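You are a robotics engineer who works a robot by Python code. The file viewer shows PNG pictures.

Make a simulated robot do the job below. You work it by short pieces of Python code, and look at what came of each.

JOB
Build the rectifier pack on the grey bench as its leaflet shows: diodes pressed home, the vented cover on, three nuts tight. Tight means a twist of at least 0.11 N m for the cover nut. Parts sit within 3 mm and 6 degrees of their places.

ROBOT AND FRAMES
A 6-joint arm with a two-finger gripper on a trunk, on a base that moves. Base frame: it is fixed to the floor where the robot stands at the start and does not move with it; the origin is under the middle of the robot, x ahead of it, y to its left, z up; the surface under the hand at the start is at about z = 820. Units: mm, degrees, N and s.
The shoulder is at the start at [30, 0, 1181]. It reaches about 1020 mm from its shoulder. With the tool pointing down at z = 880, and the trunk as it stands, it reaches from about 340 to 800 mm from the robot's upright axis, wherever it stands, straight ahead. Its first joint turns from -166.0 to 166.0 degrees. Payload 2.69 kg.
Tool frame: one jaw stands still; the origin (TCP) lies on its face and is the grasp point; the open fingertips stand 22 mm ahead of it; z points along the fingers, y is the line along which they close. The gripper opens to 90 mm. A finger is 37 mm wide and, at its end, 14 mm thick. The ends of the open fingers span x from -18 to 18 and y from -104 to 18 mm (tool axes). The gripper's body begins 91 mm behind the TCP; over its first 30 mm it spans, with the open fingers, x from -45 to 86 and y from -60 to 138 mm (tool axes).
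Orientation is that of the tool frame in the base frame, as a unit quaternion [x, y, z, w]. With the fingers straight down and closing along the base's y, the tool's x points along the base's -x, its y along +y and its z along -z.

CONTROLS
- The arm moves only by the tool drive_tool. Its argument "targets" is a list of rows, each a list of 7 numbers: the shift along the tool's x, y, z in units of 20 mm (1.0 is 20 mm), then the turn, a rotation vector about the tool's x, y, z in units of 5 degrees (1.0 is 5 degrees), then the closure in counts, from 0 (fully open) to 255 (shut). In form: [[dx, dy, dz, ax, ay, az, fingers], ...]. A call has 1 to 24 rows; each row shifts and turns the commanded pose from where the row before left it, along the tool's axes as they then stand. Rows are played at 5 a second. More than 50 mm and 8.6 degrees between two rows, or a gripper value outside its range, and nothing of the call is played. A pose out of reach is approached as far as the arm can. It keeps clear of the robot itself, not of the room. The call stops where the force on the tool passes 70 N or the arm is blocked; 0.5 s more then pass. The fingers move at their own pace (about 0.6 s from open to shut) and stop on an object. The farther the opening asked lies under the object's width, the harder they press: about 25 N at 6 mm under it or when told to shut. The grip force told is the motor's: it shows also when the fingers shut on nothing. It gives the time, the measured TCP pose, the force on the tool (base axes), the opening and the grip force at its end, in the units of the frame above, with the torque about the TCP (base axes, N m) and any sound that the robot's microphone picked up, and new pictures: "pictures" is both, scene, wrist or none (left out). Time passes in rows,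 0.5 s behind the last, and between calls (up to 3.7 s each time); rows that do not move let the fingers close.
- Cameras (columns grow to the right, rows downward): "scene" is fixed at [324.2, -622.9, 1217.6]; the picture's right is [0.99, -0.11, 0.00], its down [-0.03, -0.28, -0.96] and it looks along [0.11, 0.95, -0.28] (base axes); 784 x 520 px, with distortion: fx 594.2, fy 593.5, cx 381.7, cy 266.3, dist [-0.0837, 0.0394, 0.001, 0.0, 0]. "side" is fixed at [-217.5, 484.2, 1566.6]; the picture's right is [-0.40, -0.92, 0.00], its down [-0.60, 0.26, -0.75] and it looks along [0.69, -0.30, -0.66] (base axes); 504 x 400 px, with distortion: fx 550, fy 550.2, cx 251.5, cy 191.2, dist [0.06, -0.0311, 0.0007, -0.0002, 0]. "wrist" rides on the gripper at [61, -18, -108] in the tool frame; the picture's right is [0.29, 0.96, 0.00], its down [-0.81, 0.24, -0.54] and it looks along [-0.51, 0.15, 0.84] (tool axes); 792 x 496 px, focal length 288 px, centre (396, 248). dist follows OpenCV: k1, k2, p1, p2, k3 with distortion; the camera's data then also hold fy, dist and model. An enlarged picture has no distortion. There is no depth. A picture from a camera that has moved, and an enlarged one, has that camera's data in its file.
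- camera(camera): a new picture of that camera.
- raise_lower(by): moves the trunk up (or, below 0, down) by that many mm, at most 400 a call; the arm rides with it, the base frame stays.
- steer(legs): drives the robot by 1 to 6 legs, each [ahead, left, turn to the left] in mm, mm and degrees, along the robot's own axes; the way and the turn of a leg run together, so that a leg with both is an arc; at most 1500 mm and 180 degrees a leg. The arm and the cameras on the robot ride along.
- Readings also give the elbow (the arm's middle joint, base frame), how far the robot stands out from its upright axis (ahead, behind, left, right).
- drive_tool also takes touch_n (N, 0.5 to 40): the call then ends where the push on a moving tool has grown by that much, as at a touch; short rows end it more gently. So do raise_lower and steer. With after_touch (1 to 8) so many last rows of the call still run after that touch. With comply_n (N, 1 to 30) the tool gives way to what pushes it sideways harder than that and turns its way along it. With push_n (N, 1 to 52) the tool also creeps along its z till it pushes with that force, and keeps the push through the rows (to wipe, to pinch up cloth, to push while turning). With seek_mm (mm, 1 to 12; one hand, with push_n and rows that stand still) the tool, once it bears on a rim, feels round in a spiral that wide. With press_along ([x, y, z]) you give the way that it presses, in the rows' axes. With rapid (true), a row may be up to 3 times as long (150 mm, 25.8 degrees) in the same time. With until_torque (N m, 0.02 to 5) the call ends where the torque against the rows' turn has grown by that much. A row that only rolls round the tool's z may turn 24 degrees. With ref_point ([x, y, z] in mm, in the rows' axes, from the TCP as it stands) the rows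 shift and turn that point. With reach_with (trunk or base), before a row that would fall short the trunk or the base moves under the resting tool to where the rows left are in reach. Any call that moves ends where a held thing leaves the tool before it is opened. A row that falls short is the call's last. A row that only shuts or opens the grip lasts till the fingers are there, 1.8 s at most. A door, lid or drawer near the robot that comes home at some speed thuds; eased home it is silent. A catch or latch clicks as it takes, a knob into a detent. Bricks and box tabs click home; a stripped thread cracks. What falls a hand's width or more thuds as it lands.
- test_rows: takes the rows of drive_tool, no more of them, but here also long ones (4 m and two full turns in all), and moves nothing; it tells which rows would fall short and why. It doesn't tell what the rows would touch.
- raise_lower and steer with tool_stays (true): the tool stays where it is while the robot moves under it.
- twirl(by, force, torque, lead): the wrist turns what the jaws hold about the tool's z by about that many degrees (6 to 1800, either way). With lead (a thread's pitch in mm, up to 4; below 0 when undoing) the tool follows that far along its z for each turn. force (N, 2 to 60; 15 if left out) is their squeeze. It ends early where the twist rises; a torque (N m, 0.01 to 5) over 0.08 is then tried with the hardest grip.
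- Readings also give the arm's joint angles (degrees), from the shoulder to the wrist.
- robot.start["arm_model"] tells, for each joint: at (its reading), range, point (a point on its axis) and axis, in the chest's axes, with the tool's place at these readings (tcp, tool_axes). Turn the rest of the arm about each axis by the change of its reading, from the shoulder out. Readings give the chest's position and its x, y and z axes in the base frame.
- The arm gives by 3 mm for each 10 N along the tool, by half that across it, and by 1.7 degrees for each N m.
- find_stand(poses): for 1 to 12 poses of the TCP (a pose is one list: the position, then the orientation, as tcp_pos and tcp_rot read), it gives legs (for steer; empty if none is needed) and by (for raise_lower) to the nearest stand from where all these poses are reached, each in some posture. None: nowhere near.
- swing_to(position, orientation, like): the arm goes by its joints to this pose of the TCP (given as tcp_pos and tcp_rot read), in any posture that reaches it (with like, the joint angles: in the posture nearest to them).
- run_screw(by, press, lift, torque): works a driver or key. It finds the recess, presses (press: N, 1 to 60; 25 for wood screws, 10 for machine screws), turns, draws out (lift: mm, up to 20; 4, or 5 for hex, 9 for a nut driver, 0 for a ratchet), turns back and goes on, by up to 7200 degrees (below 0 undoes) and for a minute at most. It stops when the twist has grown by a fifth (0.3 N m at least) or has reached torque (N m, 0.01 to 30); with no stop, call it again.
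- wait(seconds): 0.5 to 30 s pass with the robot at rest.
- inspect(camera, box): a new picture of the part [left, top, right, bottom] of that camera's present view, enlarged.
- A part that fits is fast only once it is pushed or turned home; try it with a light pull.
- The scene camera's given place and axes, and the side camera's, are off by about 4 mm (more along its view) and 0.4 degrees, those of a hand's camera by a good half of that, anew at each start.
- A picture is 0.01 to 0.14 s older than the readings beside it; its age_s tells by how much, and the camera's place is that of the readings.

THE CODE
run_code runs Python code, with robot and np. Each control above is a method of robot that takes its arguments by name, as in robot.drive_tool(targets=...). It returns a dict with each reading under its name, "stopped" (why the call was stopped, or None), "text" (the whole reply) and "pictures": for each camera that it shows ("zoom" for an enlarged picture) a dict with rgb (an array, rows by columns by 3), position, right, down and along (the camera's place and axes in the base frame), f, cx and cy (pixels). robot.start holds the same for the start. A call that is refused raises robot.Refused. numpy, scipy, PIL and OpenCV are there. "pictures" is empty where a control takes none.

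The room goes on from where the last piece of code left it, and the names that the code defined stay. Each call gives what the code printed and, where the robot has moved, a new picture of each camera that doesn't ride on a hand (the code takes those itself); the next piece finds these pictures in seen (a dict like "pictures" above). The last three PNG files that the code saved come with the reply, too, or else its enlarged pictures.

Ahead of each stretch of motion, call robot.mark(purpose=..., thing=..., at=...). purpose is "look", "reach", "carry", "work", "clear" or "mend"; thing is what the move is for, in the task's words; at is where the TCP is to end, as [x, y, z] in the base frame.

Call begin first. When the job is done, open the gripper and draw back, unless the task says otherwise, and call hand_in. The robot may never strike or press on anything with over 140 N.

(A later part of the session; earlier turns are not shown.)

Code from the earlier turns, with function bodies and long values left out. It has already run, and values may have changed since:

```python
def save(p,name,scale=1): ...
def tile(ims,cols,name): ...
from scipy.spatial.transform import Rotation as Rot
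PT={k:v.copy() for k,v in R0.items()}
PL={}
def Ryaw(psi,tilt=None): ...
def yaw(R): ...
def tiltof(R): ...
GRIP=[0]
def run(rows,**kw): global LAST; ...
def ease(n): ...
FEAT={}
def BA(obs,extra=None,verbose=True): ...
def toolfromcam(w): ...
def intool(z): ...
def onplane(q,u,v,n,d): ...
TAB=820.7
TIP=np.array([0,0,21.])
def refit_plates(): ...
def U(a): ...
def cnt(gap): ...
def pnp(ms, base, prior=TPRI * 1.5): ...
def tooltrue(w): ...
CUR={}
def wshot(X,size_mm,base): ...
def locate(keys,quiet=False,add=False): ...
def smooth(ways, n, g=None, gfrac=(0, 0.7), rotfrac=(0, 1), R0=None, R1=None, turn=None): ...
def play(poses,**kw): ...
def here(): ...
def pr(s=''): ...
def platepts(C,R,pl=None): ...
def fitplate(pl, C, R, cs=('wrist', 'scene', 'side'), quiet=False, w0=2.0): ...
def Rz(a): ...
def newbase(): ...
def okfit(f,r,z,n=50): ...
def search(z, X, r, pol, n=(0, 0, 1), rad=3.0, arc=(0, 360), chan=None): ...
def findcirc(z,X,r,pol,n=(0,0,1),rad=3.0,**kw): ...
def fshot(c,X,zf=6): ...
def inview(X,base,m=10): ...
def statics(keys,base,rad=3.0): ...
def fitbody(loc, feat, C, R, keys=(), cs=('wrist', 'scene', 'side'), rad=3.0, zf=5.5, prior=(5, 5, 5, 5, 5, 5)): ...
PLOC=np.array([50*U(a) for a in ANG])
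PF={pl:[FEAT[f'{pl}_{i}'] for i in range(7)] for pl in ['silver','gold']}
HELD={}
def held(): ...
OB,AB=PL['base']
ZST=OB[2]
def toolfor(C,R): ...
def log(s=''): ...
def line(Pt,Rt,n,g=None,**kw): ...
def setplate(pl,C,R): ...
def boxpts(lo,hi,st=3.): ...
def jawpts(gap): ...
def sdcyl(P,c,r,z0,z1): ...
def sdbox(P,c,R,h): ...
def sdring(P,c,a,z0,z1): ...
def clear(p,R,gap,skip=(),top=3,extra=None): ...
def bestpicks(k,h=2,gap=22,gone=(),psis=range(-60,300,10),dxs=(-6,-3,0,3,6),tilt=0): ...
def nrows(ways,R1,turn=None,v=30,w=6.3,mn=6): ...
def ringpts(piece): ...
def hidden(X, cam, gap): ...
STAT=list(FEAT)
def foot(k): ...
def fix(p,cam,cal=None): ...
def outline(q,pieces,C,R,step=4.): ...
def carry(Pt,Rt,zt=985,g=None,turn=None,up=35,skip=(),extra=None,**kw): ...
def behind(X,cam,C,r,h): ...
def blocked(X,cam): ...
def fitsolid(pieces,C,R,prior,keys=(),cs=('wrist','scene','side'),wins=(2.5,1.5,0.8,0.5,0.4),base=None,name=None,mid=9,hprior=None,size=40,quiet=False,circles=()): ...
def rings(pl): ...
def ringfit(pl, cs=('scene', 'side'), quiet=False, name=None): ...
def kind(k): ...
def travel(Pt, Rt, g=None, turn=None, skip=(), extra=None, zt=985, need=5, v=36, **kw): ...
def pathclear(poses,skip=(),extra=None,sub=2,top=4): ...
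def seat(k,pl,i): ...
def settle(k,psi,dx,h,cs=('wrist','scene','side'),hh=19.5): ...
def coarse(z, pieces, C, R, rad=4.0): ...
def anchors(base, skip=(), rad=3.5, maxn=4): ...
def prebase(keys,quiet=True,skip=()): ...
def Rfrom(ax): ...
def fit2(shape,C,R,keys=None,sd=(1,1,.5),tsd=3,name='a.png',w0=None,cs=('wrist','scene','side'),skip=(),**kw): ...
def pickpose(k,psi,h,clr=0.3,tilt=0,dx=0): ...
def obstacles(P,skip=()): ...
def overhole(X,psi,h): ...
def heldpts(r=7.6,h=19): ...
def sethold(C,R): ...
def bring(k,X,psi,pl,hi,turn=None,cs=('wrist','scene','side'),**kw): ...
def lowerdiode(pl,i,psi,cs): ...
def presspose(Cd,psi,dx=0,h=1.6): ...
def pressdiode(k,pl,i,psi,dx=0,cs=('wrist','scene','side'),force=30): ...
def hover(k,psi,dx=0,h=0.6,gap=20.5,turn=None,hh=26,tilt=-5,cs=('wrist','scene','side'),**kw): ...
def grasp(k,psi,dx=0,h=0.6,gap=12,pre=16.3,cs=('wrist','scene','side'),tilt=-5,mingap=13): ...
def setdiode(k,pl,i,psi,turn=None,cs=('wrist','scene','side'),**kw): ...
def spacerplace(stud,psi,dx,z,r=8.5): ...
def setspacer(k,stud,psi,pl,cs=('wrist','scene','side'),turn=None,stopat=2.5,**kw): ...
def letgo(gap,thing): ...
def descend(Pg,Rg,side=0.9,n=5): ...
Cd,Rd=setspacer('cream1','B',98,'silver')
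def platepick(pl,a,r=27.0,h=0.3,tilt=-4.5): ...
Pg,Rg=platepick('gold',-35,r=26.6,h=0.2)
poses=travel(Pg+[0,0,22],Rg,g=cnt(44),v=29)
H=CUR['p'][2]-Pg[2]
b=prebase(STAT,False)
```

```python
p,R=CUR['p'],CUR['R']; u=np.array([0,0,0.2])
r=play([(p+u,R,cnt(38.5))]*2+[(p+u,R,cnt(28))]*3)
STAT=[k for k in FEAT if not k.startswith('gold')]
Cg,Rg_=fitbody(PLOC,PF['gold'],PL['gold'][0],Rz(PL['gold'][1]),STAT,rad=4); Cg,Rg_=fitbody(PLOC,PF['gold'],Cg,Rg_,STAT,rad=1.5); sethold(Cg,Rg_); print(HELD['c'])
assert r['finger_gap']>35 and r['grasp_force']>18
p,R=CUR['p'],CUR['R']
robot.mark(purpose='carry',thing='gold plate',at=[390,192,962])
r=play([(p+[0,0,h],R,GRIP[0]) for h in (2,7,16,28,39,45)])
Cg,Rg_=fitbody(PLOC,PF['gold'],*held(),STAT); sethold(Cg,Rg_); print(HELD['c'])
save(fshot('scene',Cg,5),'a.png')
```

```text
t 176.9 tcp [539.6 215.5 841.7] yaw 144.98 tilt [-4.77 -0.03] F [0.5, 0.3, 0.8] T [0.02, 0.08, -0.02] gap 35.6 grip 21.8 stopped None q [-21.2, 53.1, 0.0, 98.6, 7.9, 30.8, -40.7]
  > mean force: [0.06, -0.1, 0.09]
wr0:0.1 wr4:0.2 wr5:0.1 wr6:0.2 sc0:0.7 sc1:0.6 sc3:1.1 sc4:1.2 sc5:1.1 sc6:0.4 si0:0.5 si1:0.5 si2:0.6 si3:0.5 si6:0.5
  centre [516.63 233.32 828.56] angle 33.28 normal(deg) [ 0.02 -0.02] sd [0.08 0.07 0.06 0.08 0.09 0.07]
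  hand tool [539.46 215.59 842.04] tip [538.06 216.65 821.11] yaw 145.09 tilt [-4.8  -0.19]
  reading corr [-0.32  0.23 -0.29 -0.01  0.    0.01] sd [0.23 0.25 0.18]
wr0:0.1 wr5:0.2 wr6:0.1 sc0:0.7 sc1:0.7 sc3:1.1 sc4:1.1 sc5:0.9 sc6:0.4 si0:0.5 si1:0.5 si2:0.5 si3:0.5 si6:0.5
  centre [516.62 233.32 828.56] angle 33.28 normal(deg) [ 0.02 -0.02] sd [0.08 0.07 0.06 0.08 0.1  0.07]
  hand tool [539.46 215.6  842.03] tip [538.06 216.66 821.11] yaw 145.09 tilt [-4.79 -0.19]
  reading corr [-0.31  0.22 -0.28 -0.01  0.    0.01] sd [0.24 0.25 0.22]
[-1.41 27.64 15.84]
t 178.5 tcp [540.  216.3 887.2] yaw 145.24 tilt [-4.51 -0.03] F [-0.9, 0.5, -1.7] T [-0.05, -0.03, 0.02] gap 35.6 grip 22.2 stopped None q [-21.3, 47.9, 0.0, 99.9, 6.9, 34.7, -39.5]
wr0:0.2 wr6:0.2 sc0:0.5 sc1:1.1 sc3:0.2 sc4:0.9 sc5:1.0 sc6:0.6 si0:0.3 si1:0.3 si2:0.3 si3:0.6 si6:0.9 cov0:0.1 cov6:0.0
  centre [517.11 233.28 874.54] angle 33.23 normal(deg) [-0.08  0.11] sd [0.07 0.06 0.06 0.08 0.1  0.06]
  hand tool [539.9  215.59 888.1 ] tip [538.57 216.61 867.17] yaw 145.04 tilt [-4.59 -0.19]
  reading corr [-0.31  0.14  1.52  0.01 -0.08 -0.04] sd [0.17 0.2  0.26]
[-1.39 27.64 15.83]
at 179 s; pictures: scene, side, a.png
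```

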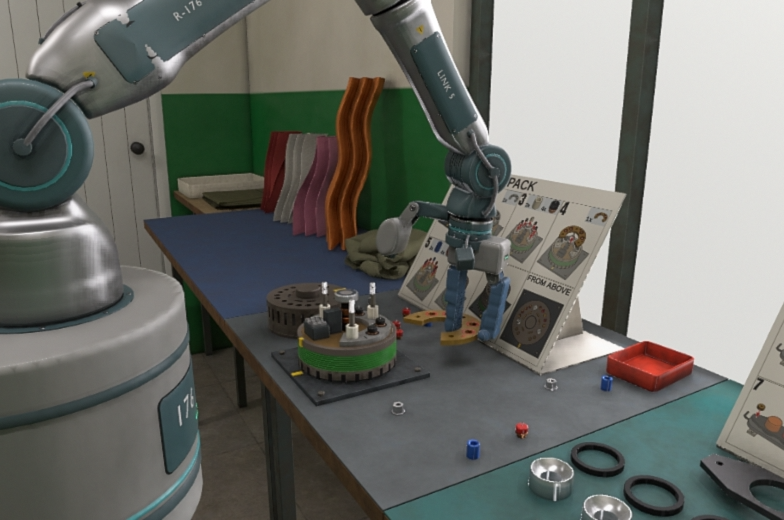

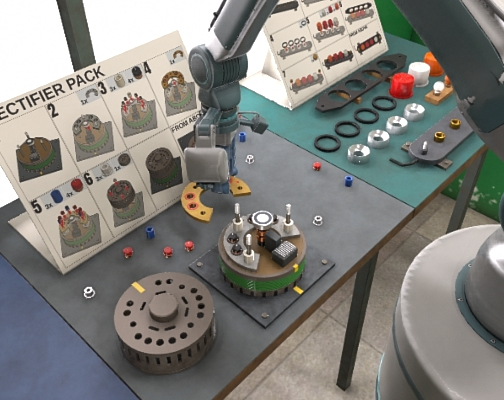

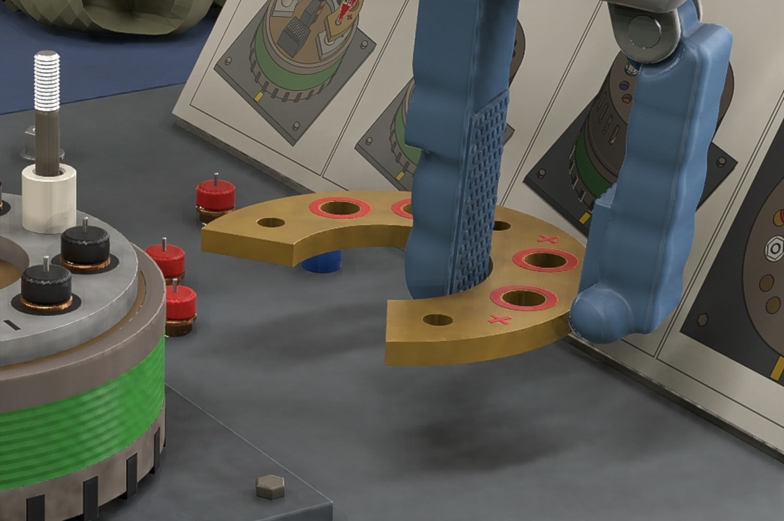

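```python
def platehull():
    L=np.array([r_*U(a)+[0,0,z] for r_ in (33,50,66) for a in np.arange(-135,115,8) for z in (0,-8)]); return HELD['c']+L@HELD['R'].T
Pt,Rt=toolfor([OB[0],OB[1],ZST+8+7],Rz(AB)); print(Pt,yaw(Rt),tiltof(Rt))
poses=travel(Pt,Rt,skip=('gold',),extra=platehull(),v=24,need=7)
robot.mark(purpose='carry',thing='gold plate',at=(Pt-[0,0,14]).tolist())
r=play(poses)
Cg,Rg_=fitbody(PLOC,PF['gold'],*held(),STAT,rad=4); sethold(Cg,Rg_); print('error',Cg-OB)
r=line(*toolfor([OB[0],OB[1],ZST+8+2],Rz(AB)),4)
Cg,Rg_=fitbody(PLOC,PF['gold'],*held(),STAT,rad=3); sethold(Cg,Rg_); e=Cg-OB; da=np.degrees(np.arctan2(Rg_[1,0],Rg_[0,0]))-AB; print('error',e,da)
assert np.hypot(*e[:2])<1.2 and abs(da)<0.8
Pt,Rt=toolfor([OB[0],OB[1],ZST+8+2],Rz(AB))
r=play([(Pt-[0,0,h],Rt,GRIP[0]) for h in np.arange(1,13,1.)],touch_n=3)
Cg,Rg_=fitbody(PLOC,PF['gold'],np.array([OB[0],OB[1],r['tcp_pos'][2]+0.3-13.5]),Rz(AB),STAT,rad=4); sethold(Cg,Rg_); print('error',Cg-OB)
save(fshot('scene',Cg,5.5),'a.png')
```

```text
[389.05 189.96 975.66] 145.4442272872661 [-4.72 -0.23  0.01]
10 rows (0.5, 0) [(7.0, 9, 'held', 'studA'), (7.0, 9, 'held', 'studB'), (7.0, 9, 'held', 'studC'), (13.5, 9, 'fix', 'bearing')]
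t 181.0 tcp [389.5 190.7 977. ] yaw 145.59 tilt [-4.77 -0.05] F [0.0, 0.3, -1.3] T [-0.03, -0.01, 0.02] gap 35.6 grip 22.1 stopped None q [-25.6, 25.3, 0.0, 127.9, 8.5, 29.3, -37.4]
wr0:0.3 wr4:0.1 wr5:0.1 wr6:0.2 sc0:0.4 sc1:1.5 sc3:0.9 sc4:0.5 sc5:1.7 sc6:0.6 si0:0.3 si1:0.4 si2:0.5 si3:0.3 si6:0.6 cov3:0.2 cov6:0.1
  centre [365.84 208.96 962.58] angle 33.70 normal(deg) [0.05 0.11] sd [0.06 0.06 0.06 0.08 0.08 0.05]
  hand tool [388.86 191.41 976.11] tip [387.43 192.4  955.18] yaw 145.54 tilt [-4.76 -0.01]
  reading corr [ 0.38  1.5   0.3  -0.08 -0.06  0.03] sd [0.16 0.18 0.17]
error [-0.27  1.45 15.42]
t 182.2 tcp [389.  189.5 969.7] yaw 145.60 tilt [-4.81 -0.21] F [-0.2, -0.5, -1.4] T [-0.03, 0.0, 0.0] gap 35.6 grip 22.3 stopped None q [-25.3, 26.0, 0.0, 128.0, 8.7, 28.4, -38.0]
wr0:0.1 wr4:0.2 wr5:0.1 wr6:0.2 sc0:0.9 sc1:1.5 sc3:0.9 sc5:1.5 sc6:0.4 si0:0.6 si1:0.5 si2:0.6 si3:0.4 si6:0.5 cov3:0.0 cov6:0.0
  centre [366.19 206.84 956.78] angle 33.74 normal(deg) [0.04 0.08] sd [0.07 0.06 0.06 0.08 0.09 0.05]
  hand tool [389.22 189.28 970.33] tip [387.79 190.28 949.4 ] yaw 145.58 tilt [-4.77 -0.05]
  reading corr [ 0.31  0.08  0.33 -0.01  0.    0.01] sd [0.17 0.16 0.17]
error [ 0.08 -0.68  9.62] 0.10864572832910824
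t 185.0 tcp [389.3 190.  962.1] yaw 145.60 tilt [-4.81 -0.21] F [0.4, 0.2, -0.8] T [0.01, -0.02, -0.01] gap 35.6 grip 22.3 stopped stopped in row 12: the force on the tool changed by as much as was asked; the commanded pose now lies on the row's line, as far along as the tool got q [-25.4, 27.3, 0.0, 128.0, 9.1, 27.2, -38.3]
  > stopped in row 12: the force on the tool changed by as much as was asked; the commanded pose now lies on the row's line, as far along as the tool got
wr0:0.2 wr4:0.3 wr5:0.2 wr6:0.3 sc0:1.6 sc1:1.3 sc3:0.9 sc4:0.4 sc5:1.6 sc6:0.6 si0:0.7 si1:0.3 si2:0.5 si3:0.2 si6:0.2 cov3:0.1 cov6:0.3
  centre [366.71 208.03 947.59] angle 33.71 normal(deg) [0.02 0.07] sd [0.07 0.06 0.05 0.08 0.08 0.06]
  hand tool [389.73 190.47 961.13] tip [388.31 191.48 940.2 ] yaw 145.56 tilt [-4.74 -0.08]
  reading corr [ 1.83  0.87  0.68  0.03 -0.09  0.08] sd [0.19 0.18 0.19]
error [0.6  0.52 0.43]
at 185 s; pictures: scene, side, a.png
```

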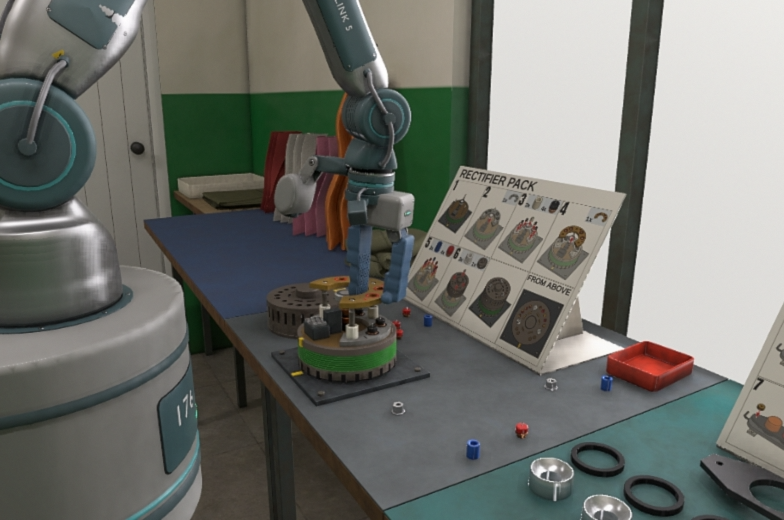

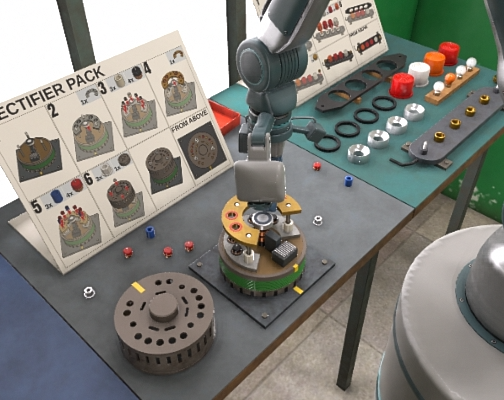

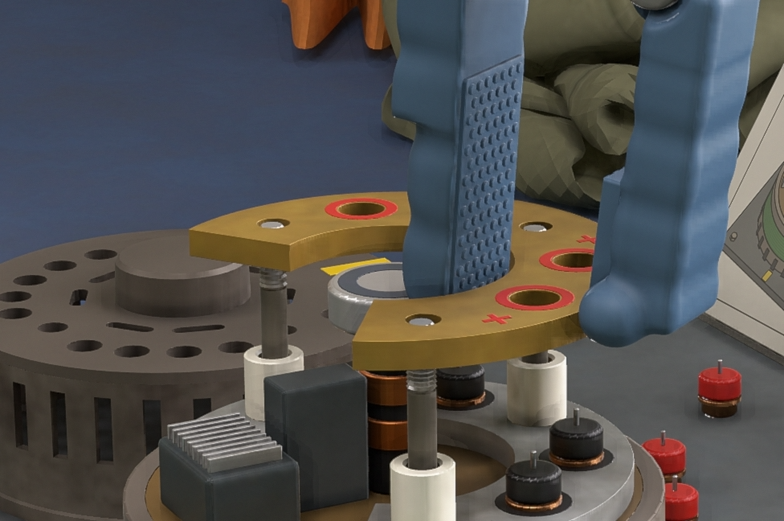

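```python
p,R=CUR['p'],CUR['R']
robot.mark(purpose='clear',thing='gold plate',at=(p+[0,0,14]).tolist())
r=play([(p,R,cnt(43)),(p,R,cnt(43)),(p,R,cnt(43)),(p+[0,0,5],R,cnt(43)),(p+[0,0,14],R,cnt(43))])
STAT=[k for k in FEAT if not k.startswith(('gold','silver'))]
Cg,Rg_=fitbody(PLOC,PF['gold'],np.array([OB[0],OB[1],915.8]),Rz(AB),STAT,rad=3); print(Cg-OB); setplate('gold',Cg,Rg_); ringfit('gold')
STAT=[k for k in FEAT if not k.startswith('silver') and k not in ('gold_0','gold_3','gold_6')]
tile([fshot('scene',np.r_[OB[:2],915],6),fshot('side',np.r_[OB[:2],905],5.5)],2,'c.png')
for k,gone in [('red1',()),('red2',()),('red3',('red2',)),('red4',('red2','red3')),('red3',()),('red4',())]:
    print(k,gone,[(a,b,c) for a,b,c,d in bestpicks(k,h=0.6,gap=20,gone=gone,psis=range(110,305,12),dxs=(-3,0,3),tilt=-5)])
```

```text
t 186.6 tcp [389.3 189.5 976. ] yaw 145.60 tilt [-4.87 -0.1 ] F [0.4, -0.3, 0.8] T [0.02, 0.0, 0.03] gap 43.0 grip 0.0 stopped None q [-25.4, 25.4, 0.0, 127.9, 8.5, 29.2, -37.7]
wr4:0.2 wr5:0.4 wr6:0.7 sc0:1.1 sc3:0.6 sc4:2.2 sc5:2.3 sc6:0.6 si0:1.0 si1:0.5 si2:0.6 si3:0.4 si4:1.0 si5:0.6 si6:0.6 cov3:0.2 cov6:0.3
  centre [365.49 206.77 916.53] angle 33.59 normal(deg) [-0.02  0.03] sd [0.07 0.07 0.07 0.08 0.1  0.08]
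  hand tool [389.07 189.51 974.91] tip [387.64 190.52 953.98] yaw 145.53 tilt [-4.8  -0.06]
  reading corr [ 0.45  0.58  0.62  0.04 -0.02  0.04] sd [0.26 0.3  0.28]
[ -0.62  -0.75 -30.63]
gold moved [-0.13  0.    0.01] now off the base [ -0.75  -0.75 -30.63] -0.03 [186, 224] inliers 0.84 sd [0.01 0.02 0.02]
red1 () [(110, 8.0, 0), (122, 8.0, 0), (134, 8.0, 0), (146, 8.0, 0), (158, 8.0, 0), (170, 8.0, 0), (182, 8.0, 0), (194, 8.0, 0), (206, 8.0, 0), (218, 8.0, 0), (230, 8.0, 0), (242, 8.0, 0), (254, 8.0, 0), (266, 8.0, 0), (278, 8.0, 0), (290, 8.0, 0), (302, 8.0, 0)]
red2 () [(146, 4.2, 3), (158, 2.7, 3), (194, 3.0, 3)]
red3 ('red2',) [(110, 8.0, 0), (122, 8.0, 0), (134, 8.0, 0), (146, 8.0, 0), (158, 8.0, 0), (170, 8.0, 0), (182, 8.0, 0), (194, 8.0, 0), (206, 8.0, 0), (218, 8.0, 0), (230, 8.0, 0), (242, 7.5, 0), (254, 8.0, 0), (278, 8.0, 0), (290, 8.0, 0), (302, 8.0, 0)]
red4 ('red2', 'red3') [(110, 8.0, 0), (122, 8.0, 0), (134, 8.0, 0), (146, 5.9, -3), (254, 4.4, 3), (266, 5.5, 3), (278, 6.2, 3), (290, 8.0, 0), (302, 8.0, 0)]
red3 () [(146, 5.5, 3), (158, 8.0, 0), (170, 8.0, 0), (182, 8.0, 0), (194, 8.0, 0), (206, 8.0, 0), (218, 6.7, 3)]
red4 () [(110, 8.0, 0), (122, 8.0, 0), (134, 8.0, 0), (146, 5.9, -3), (254, 4.4, 3), (266, 5.5, 3), (278, 6.2, 3), (290, 8.0, 0), (302, 8.0, 0)]
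at 187 s; pictures: scene, side, c.png
```

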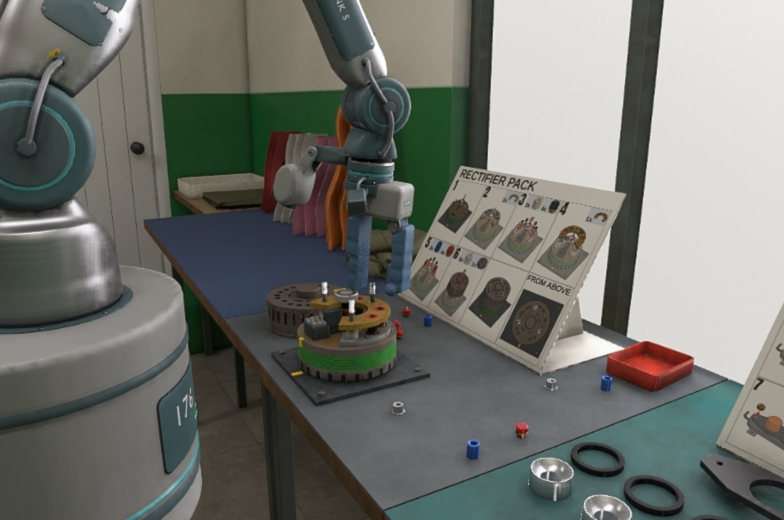

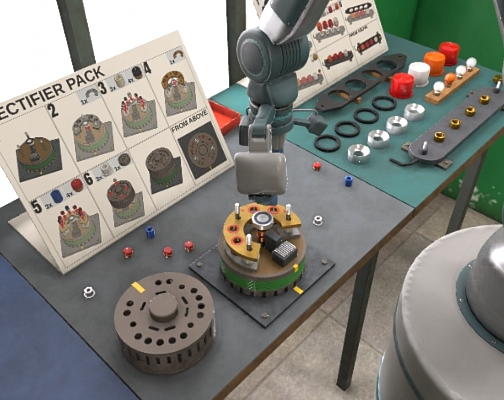

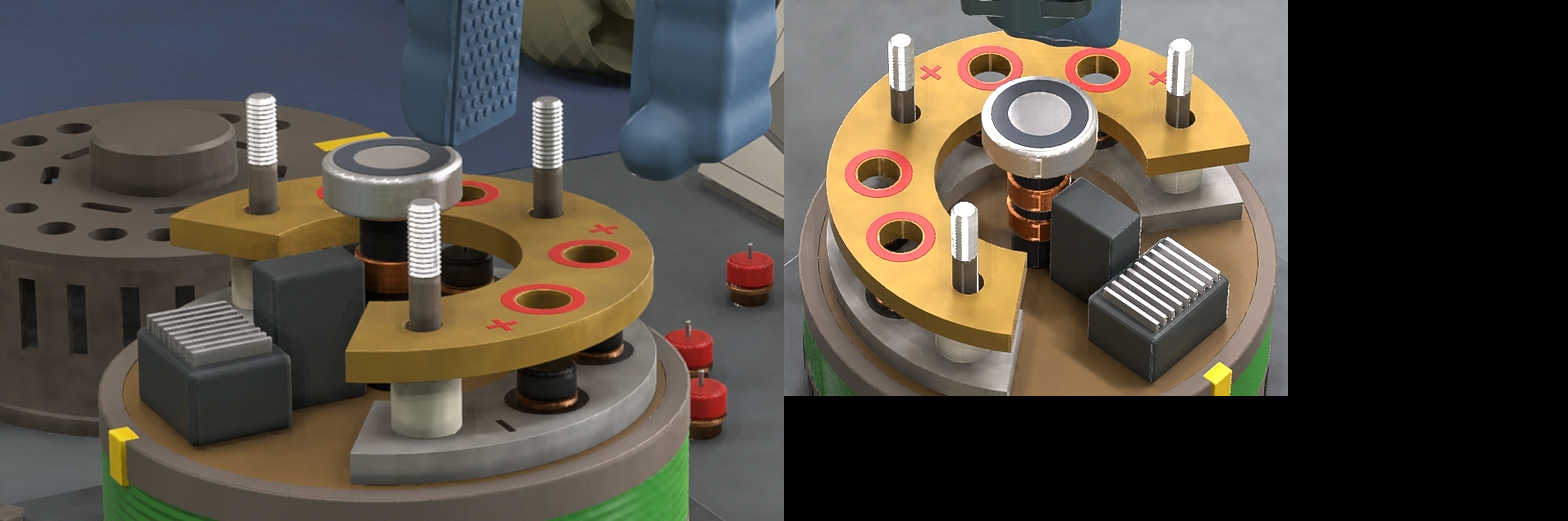

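```python
print('red2',bestpicks('red2',h=0.6,gap=20,gone=('red3',),psis=range(100,200,10),dxs=(-3,0,3),tilt=-5))
hover('red3',176,dx=0,gap=20.5)
Cd,Rd=grasp('red3',176,dx=0)
```

```text
red2 [(100, 7.5, 3, 'baseplate'), (110, 6.8, 0, 'studA'), (140, 4.1, 3, 'studA'), (150, 4.1, 3, 'studA'), (160, 2.4, 3, 'baseplate'), (190, 2.3, 3, 'baseplate')]
at pick [(9.6, 'jaw', 'blue3'), (15.4, 'fix', 'red2'), (16.4, 'jaw', 'red2')]
9 rows (0.5, 0) [(11.8, 8, 'fix', 'red3'), (14.7, 3, 'fix', 'studA'), (16.5, 0, 'fix', 'bearing'), (18.3, 8, 'jaw', 'red3')]
t 189.0 tcp [453.3 351.6 868.9] yaw 175.70 tilt [-5.04 -0.14] F [-0.2, 0.4, 0.5] T [-0.02, 0.0, -0.03] gap 19.8 grip 0.1 stopped None q [-38.2, 50.2, 0.0, 99.1, 6.1, 34.3, -52.6]
wrist n127 73%, scene n66 73% | cov0:0.4 cov3:0.4 cov6:0.2 red2:2.3
  part [460.74 350.82 820.83] axis(deg) [ 0.01 -0.02] sd [0.03 0.09 0.04 0.05 0.05] in tool [ -0.38 -11.8   47.26] [-0.04  4.99]
  hand tool [453.09 350.96 868.94] tip [451.27 351.12 848.02] yaw 175.68 tilt [-5.01 -0.06]
  moved [-0.04  0.17  0.01] off aim [ 1.43 -0.32  0.72]
t 190.5 tcp [452.7 351.4 842.3] yaw 176.11 tilt [-5.19  0.01] F [-0.2, -0.6, -0.5] T [-0.01, 0.01, 0.01] gap 19.8 grip 0.0 stopped None q [-38.3, 53.3, 0.0, 98.3, 6.4, 32.1, -53.4]
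wrist n135 72%, scene n58 76% | cov0:0.7 cov3:0.6 red2:3.0 red4:1.0
  part [460.69 350.88 820.84] axis(deg) [ 0.04 -0.08] sd [0.04 0.07 0.04 0.1  0.09] in tool [ -0.34 -10.64  20.26] [0.11 4.98]
  hand tool [451.87 351.14 841.96] tip [450.03 351.26 821.05] yaw 176.15 tilt [-5.03  0.03]
  to go (tool) [-0.33 -0.49 -0.25]
t 191.9 tcp [452.7 351.3 842.3] yaw 176.10 tilt [-5.11  0.09] F [1.0, -1.8, 1.2] T [0.05, 0.01, -0.01] gap 13.9 grip 10.0 stopped None q [-38.3, 53.4, 0.0, 98.1, 6.3, 32.4, -53.2]
  > mean force: [0.24, 0.07, 1.4]
wrist n98 80%, scene n44 77% | cov0:0.4 cov3:0.7 cov6:0.7 red2:1.6
  part [460.65 351.22 820.91] axis(deg) [-2.82 -1.67] sd [0.07 0.13 0.06 0.29 0.24] in tool [ -0.91 -10.47  20.33] [1.96 7.83]
  hand tool [452.01 350.93 842.1 ] tip [450.12 351.03 821.19] yaw 176.06 tilt [-5.16  0.09]
at 192 s; pictures: scene, side, a.png, b.png
```

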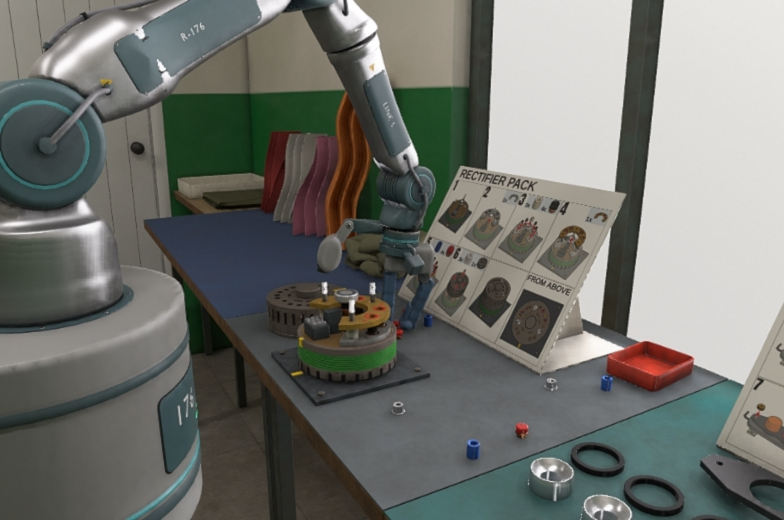

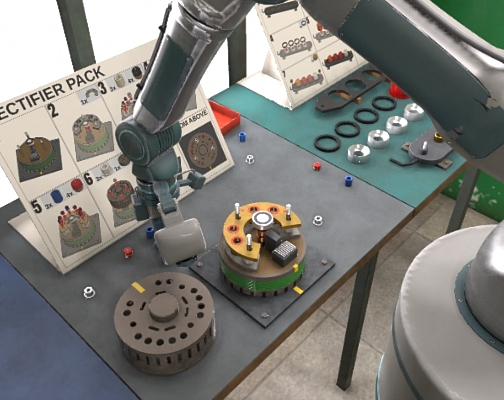

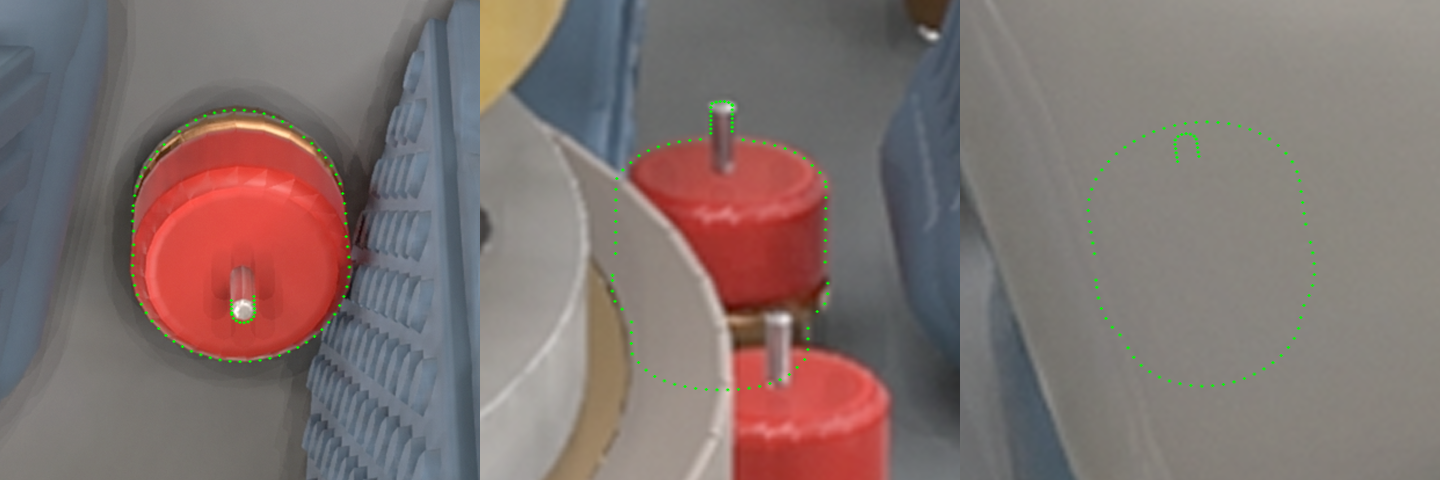

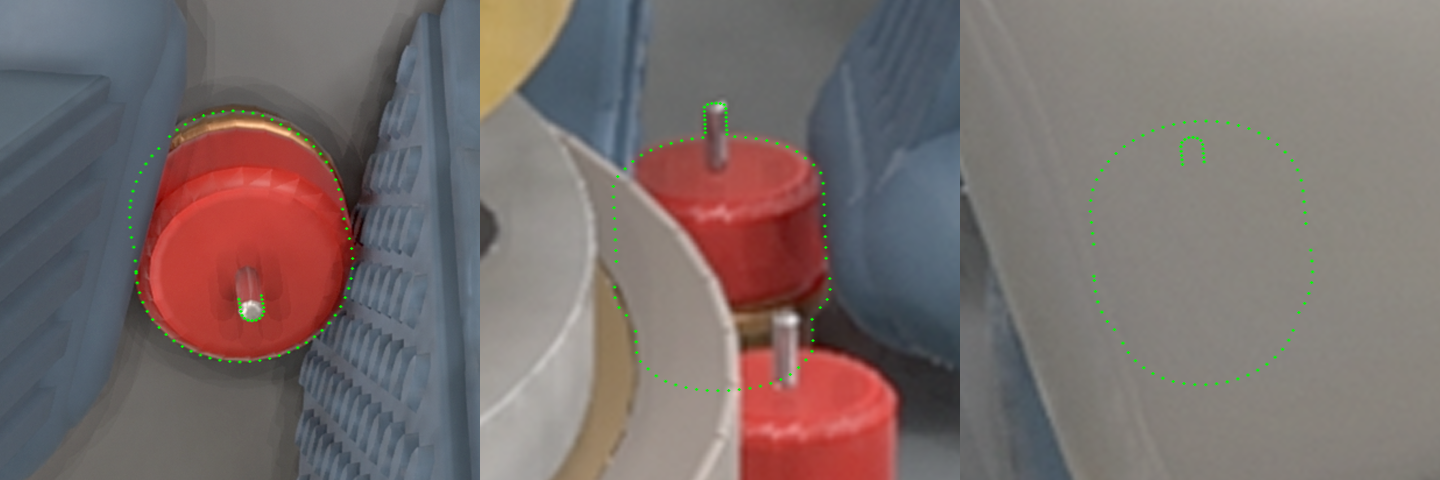

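```python
Cd,Rd=setdiode('red3','gold',4,174.6)
print(Cd, PT['gold_4'], np.hypot(*(Cd-PT['gold_4'])[:2]))
```

```text
at place [(3.7, 'fix', 'bearing'), (9.6, 'fix', 'studA'), (10.1, 'fix', 'shaft')]
10 rows (0.5, 0) [(12.2, 9, 'fix', 'studA'), (12.7, 0, 'jaw', 'red2'), (14.3, 9, 'fix', 'bearing'), (15.5, 0, 'fix', 'red2')]
t 194.4 tcp [408.8 202.3 975.4] yaw 174.35 tilt [-7.7   1.84] F [0.0, -0.6, 0.1] T [-0.01, 0.02, 0.02] gap 13.5 grip 10.2 stopped None q [-26.8, 29.4, 0.0, 120.3, 4.3, 37.7, -61.2]
wrist n101 95%, scene n73 75%, ring n30 100%, ring n72 100%, ring n27 100% | gold_5:0.3 bearing:0.3
  part [414.25 201.4  953.58] axis(deg) [1.35 0.57] sd [0.05 0.09 0.04 0.29 0.2 ] in tool [ -0.14 -10.24  19.71] [0.9  6.41]
  hand tool [406.82 202.56 974.49] tip [403.96 202.25 953.69] yaw 174.31 tilt [-7.71  1.62]
  error [-0.89 -0.67 37.05]
t 195.7 tcp [408.8 203.7 940.8] yaw 174.79 tilt [-6.48  0.3 ] F [1.5, 0.7, 1.5] T [0.05, -0.28, 0.01] gap 13.8 grip 10.6 stopped None q [-26.6, 33.0, 0.0, 121.9, 6.1, 30.8, -63.7]
gold moved [ 0.03 -0.01  0.02] now off the base [ -0.73  -0.76 -30.63] -0.00 [129, 191] inliers 0.76 sd [0.02 0.02 0.02]
wrist n100 89%, scene n74 66%, ring n18 100%, ring n72 100%, ring n35 100% | gold_5:0.4
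  part [414.37 201.45 918.88] axis(deg) [-0.58  0.24] sd [0.05 0.06 0.04 0.26 0.2 ] in tool [ -0.04 -10.32  19.89] [-0.    6.95]
  hand tool [406.36 202.2  939.8 ] tip [404.03 202.33 918.93] yaw 174.91 tilt [-6.38  0.19]
  error [-0.8  -0.62  2.35]
t 197.5 tcp [409.2 204.8 938.3] yaw 174.79 tilt [-6.48  0.3 ] F [0.4, -0.4, 1.9] T [-0.03, 0.01, 0.01] gap 13.8 grip 10.0 stopped stopped in row 7: the force on the tool changed by as much as was asked; the commanded pose now lies on the row's line, as far along as the tool got q [-26.6, 33.3, 0.0, 121.6, 6.0, 30.8, -63.6]
  > stopped in row 7: the force on the tool changed by as much as was asked; the commanded pose now lies on the row's line, as far along as the tool got
gold moved [0.96 0.33 0.52] now off the base [  0.24  -0.42 -30.63] 0.52 [118, 174] inliers 0.63 sd [0.02 0.02 0.02]
wrist n100 91%, scene n73 62%, ring n17 94%, ring n72 93%, ring n40 100% | gold_5:0.6
  part [416.05 202.82 917.14] axis(deg) [-1.77 -1.11] sd [0.05 0.07 0.05 0.28 0.21] in tool [ -0.4  -10.6   19.67] [1.58 8.23]
  hand tool [407.79 203.28 937.91] tip [405.38 203.39 917.05] yaw 174.76 tilt [-6.6   0.31]
  error [-0.12 -0.04  0.61]
[416.05 202.82 917.14] [416.17 202.86 916.53] 0.1289268178151779
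at 197 s; pictures: scene, side, a.png, b.png
```

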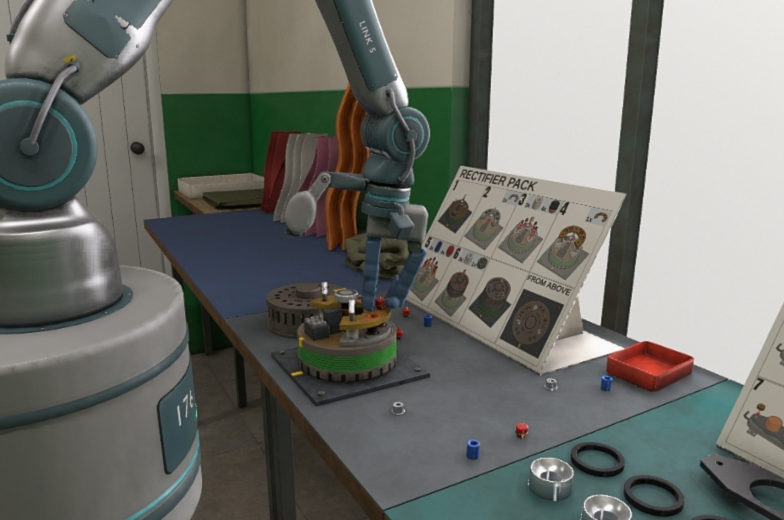

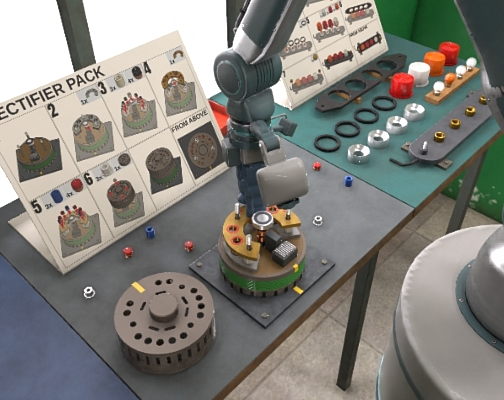

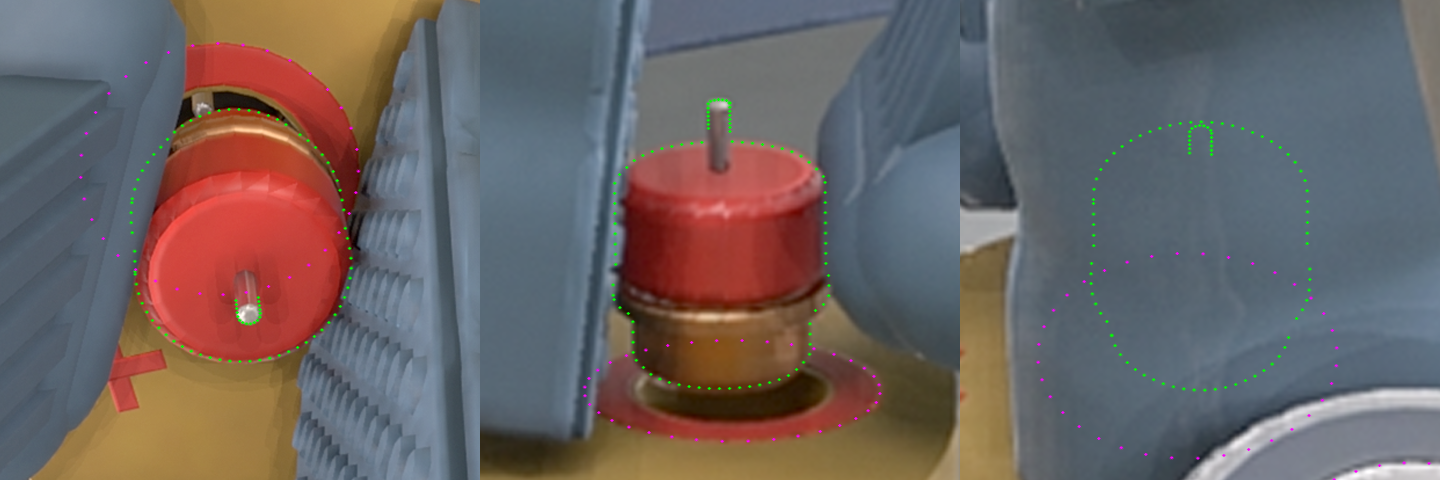

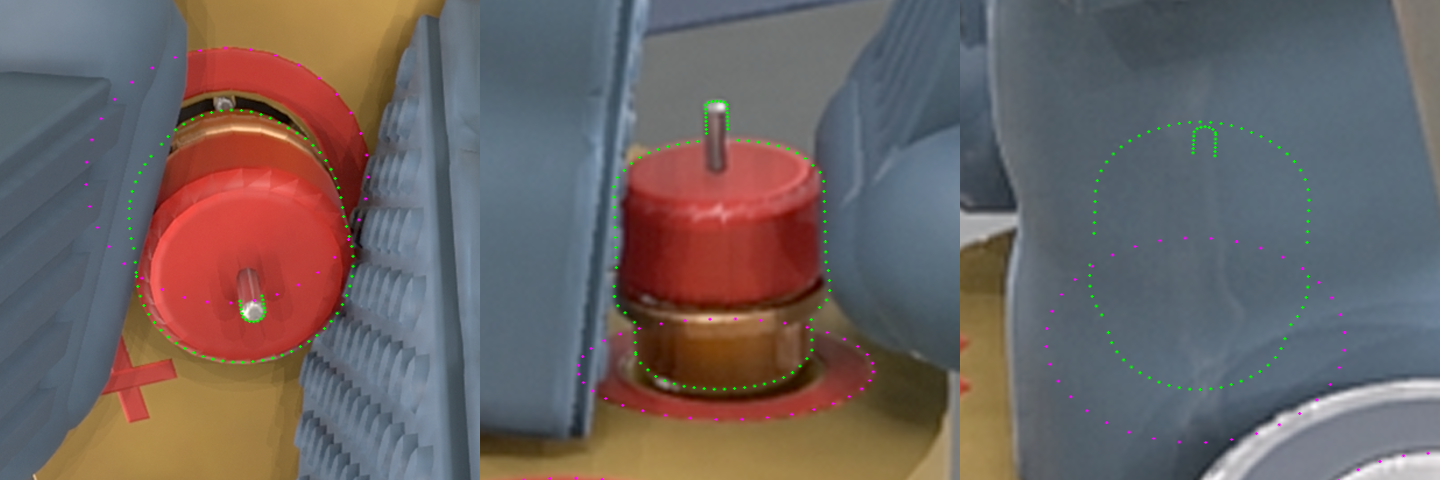

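```python
import inspect as _insp
H=PT['gold_4']; b=prebase(STAT,quiet=True)
z1=wshot(H,30,b); z2=fshot('scene',H,6); z3=fshot('scene',PL['gold'][0],5); z4=fshot('side',PL['gold'][0],6)
tile([z1,z2,z3,z4],2,'a.png')
ringfit('gold',name='b.png'); print(PL['gold'], PT['gold_4'])
print(robot.wait(seconds=0.5)['text'] if False else '')
```

```text
gold moved [ 0.01 -0.01  0.  ] now off the base [  0.25  -0.43 -30.63] 0.52 [118, 175] inliers 0.62 sd [0.02 0.02 0.02]
(array([366.36, 207.08, 916.53]), np.float64(34.145320497248186)) [416.18 202.85 916.53]
at 197 s; pictures: a.png, b.png
```

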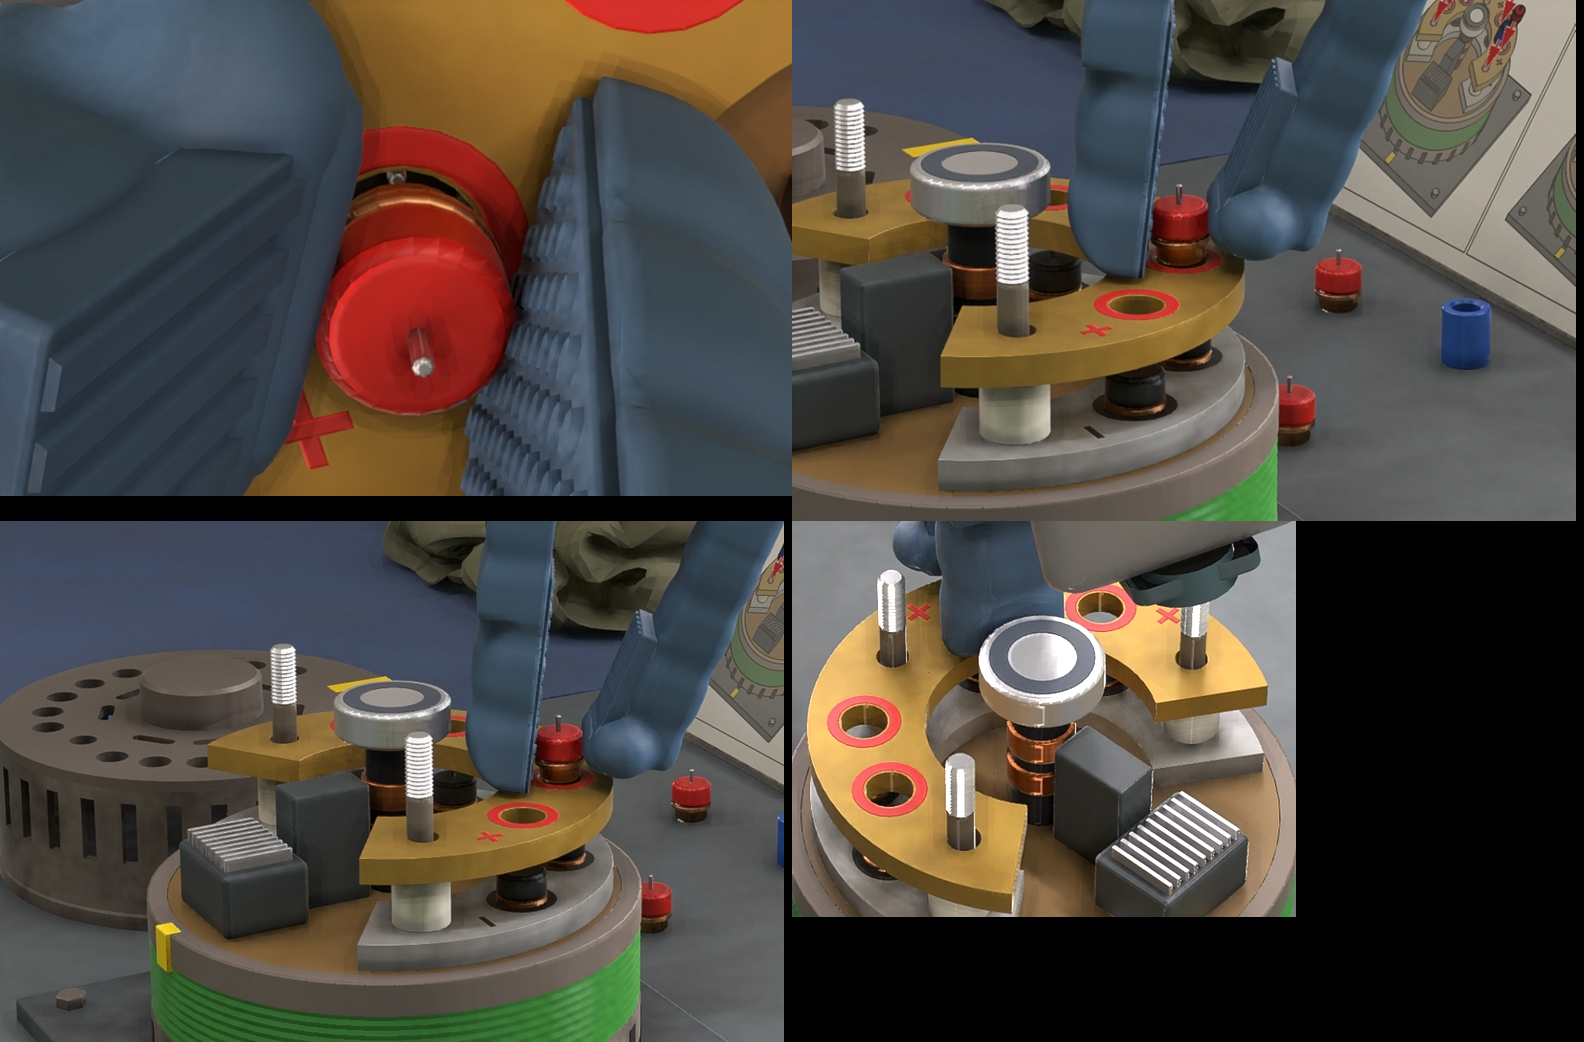

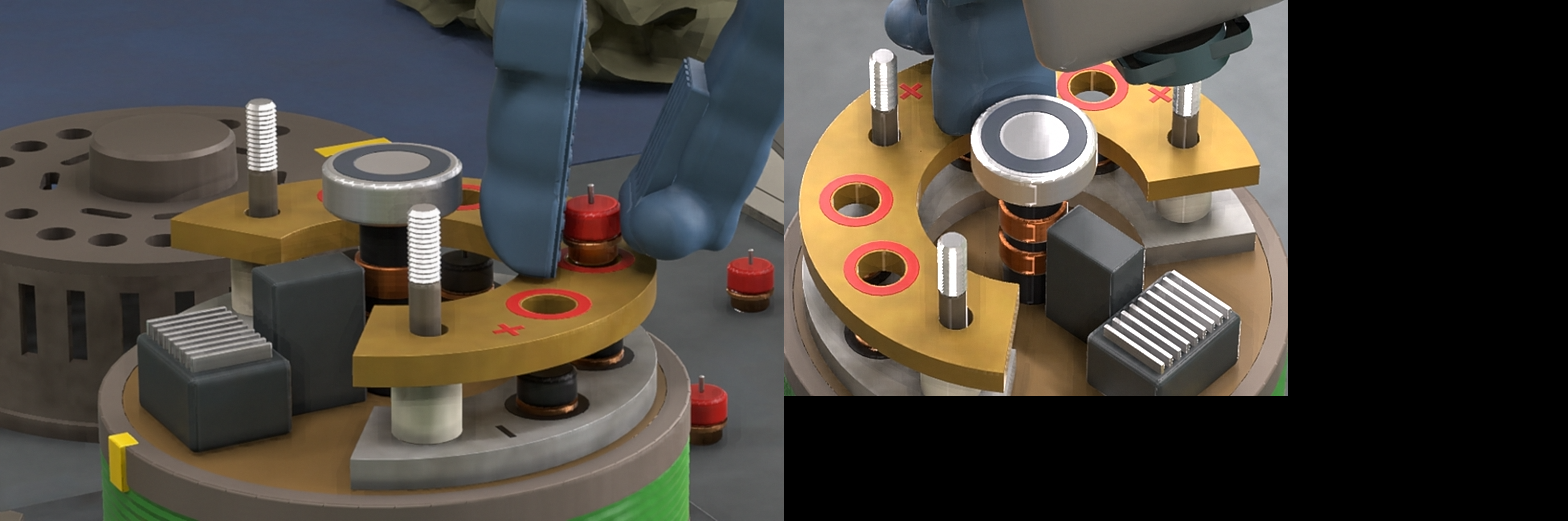

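```python
pressdiode('red3','gold',4,174.6)
```

```text
t 199.7 tcp [414.2 204.2 954.6] yaw 174.49 tilt [-2.44 -0.21] F [0.1, 0.2, -0.1] T [0.02, -0.01, 0.0] gap 19.8 grip 0.0 stopped None q [-27.2, 30.3, 0.0, 123.6, 3.1, 27.9, -60.0]
wrist n91 82%, scene n70 63%, ring n34 97%, ring n72 100%, ring n48 100% | gold_5:0.3 bearing:0.2 red2:4.4
  part [416.08 203.57 916.1 ] axis(deg) [-0.86 -0.78] sd [0.05 0.06 0.06 0.3  0.19] in tool [-0.61 -5.23 36.99] [0.52 3.3 ]
  hand tool [412.42 203.08 953.27] tip [411.52 203.3  932.29] yaw 174.54 tilt [-2.52 -0.34]
  stands [-0.01  0.32 -0.43]
t 203.0 tcp [416.4 205.1 946.6] yaw 174.50 tilt [-2.7  -0.44] F [1.5, 0.7, 3.7] T [0.0, -0.01, -0.03] gap 19.8 grip 0.1 stopped stopped in row 14: the force on the tool changed by as much as was asked; the commanded pose now lies on the row's line, as far along as the tool got q [-26.9, 31.4, 0.0, 123.1, 3.7, 27.4, -60.7]
  > heard: snap
  > stopped in row 14: the force on the tool changed by as much as was asked; the commanded pose now lies on the row's line, as far along as the tool got
wrist n57 70%, scene n45 58%, ring n0 0%, ring n11 18%, ring n71 75%, ring n57 100% | bearing:0.4 red2:7.0
  part [416.63 202.66 911.97] axis(deg) [ 0.34 -0.08] sd [0.06 0.07 0.07 0.27 0.22] in tool [ 0.42 -2.79 34.32] [-0.17  2.49]
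  hand tool [415.58 203.07 946.39] tip [414.55 203.26 925.42] yaw 173.94 tilt [-2.84 -0.21]
SEATED red3 [ 0.57  0.52 -4.56] True
at 203 s; pictures: scene, side, a.png, s.png
```

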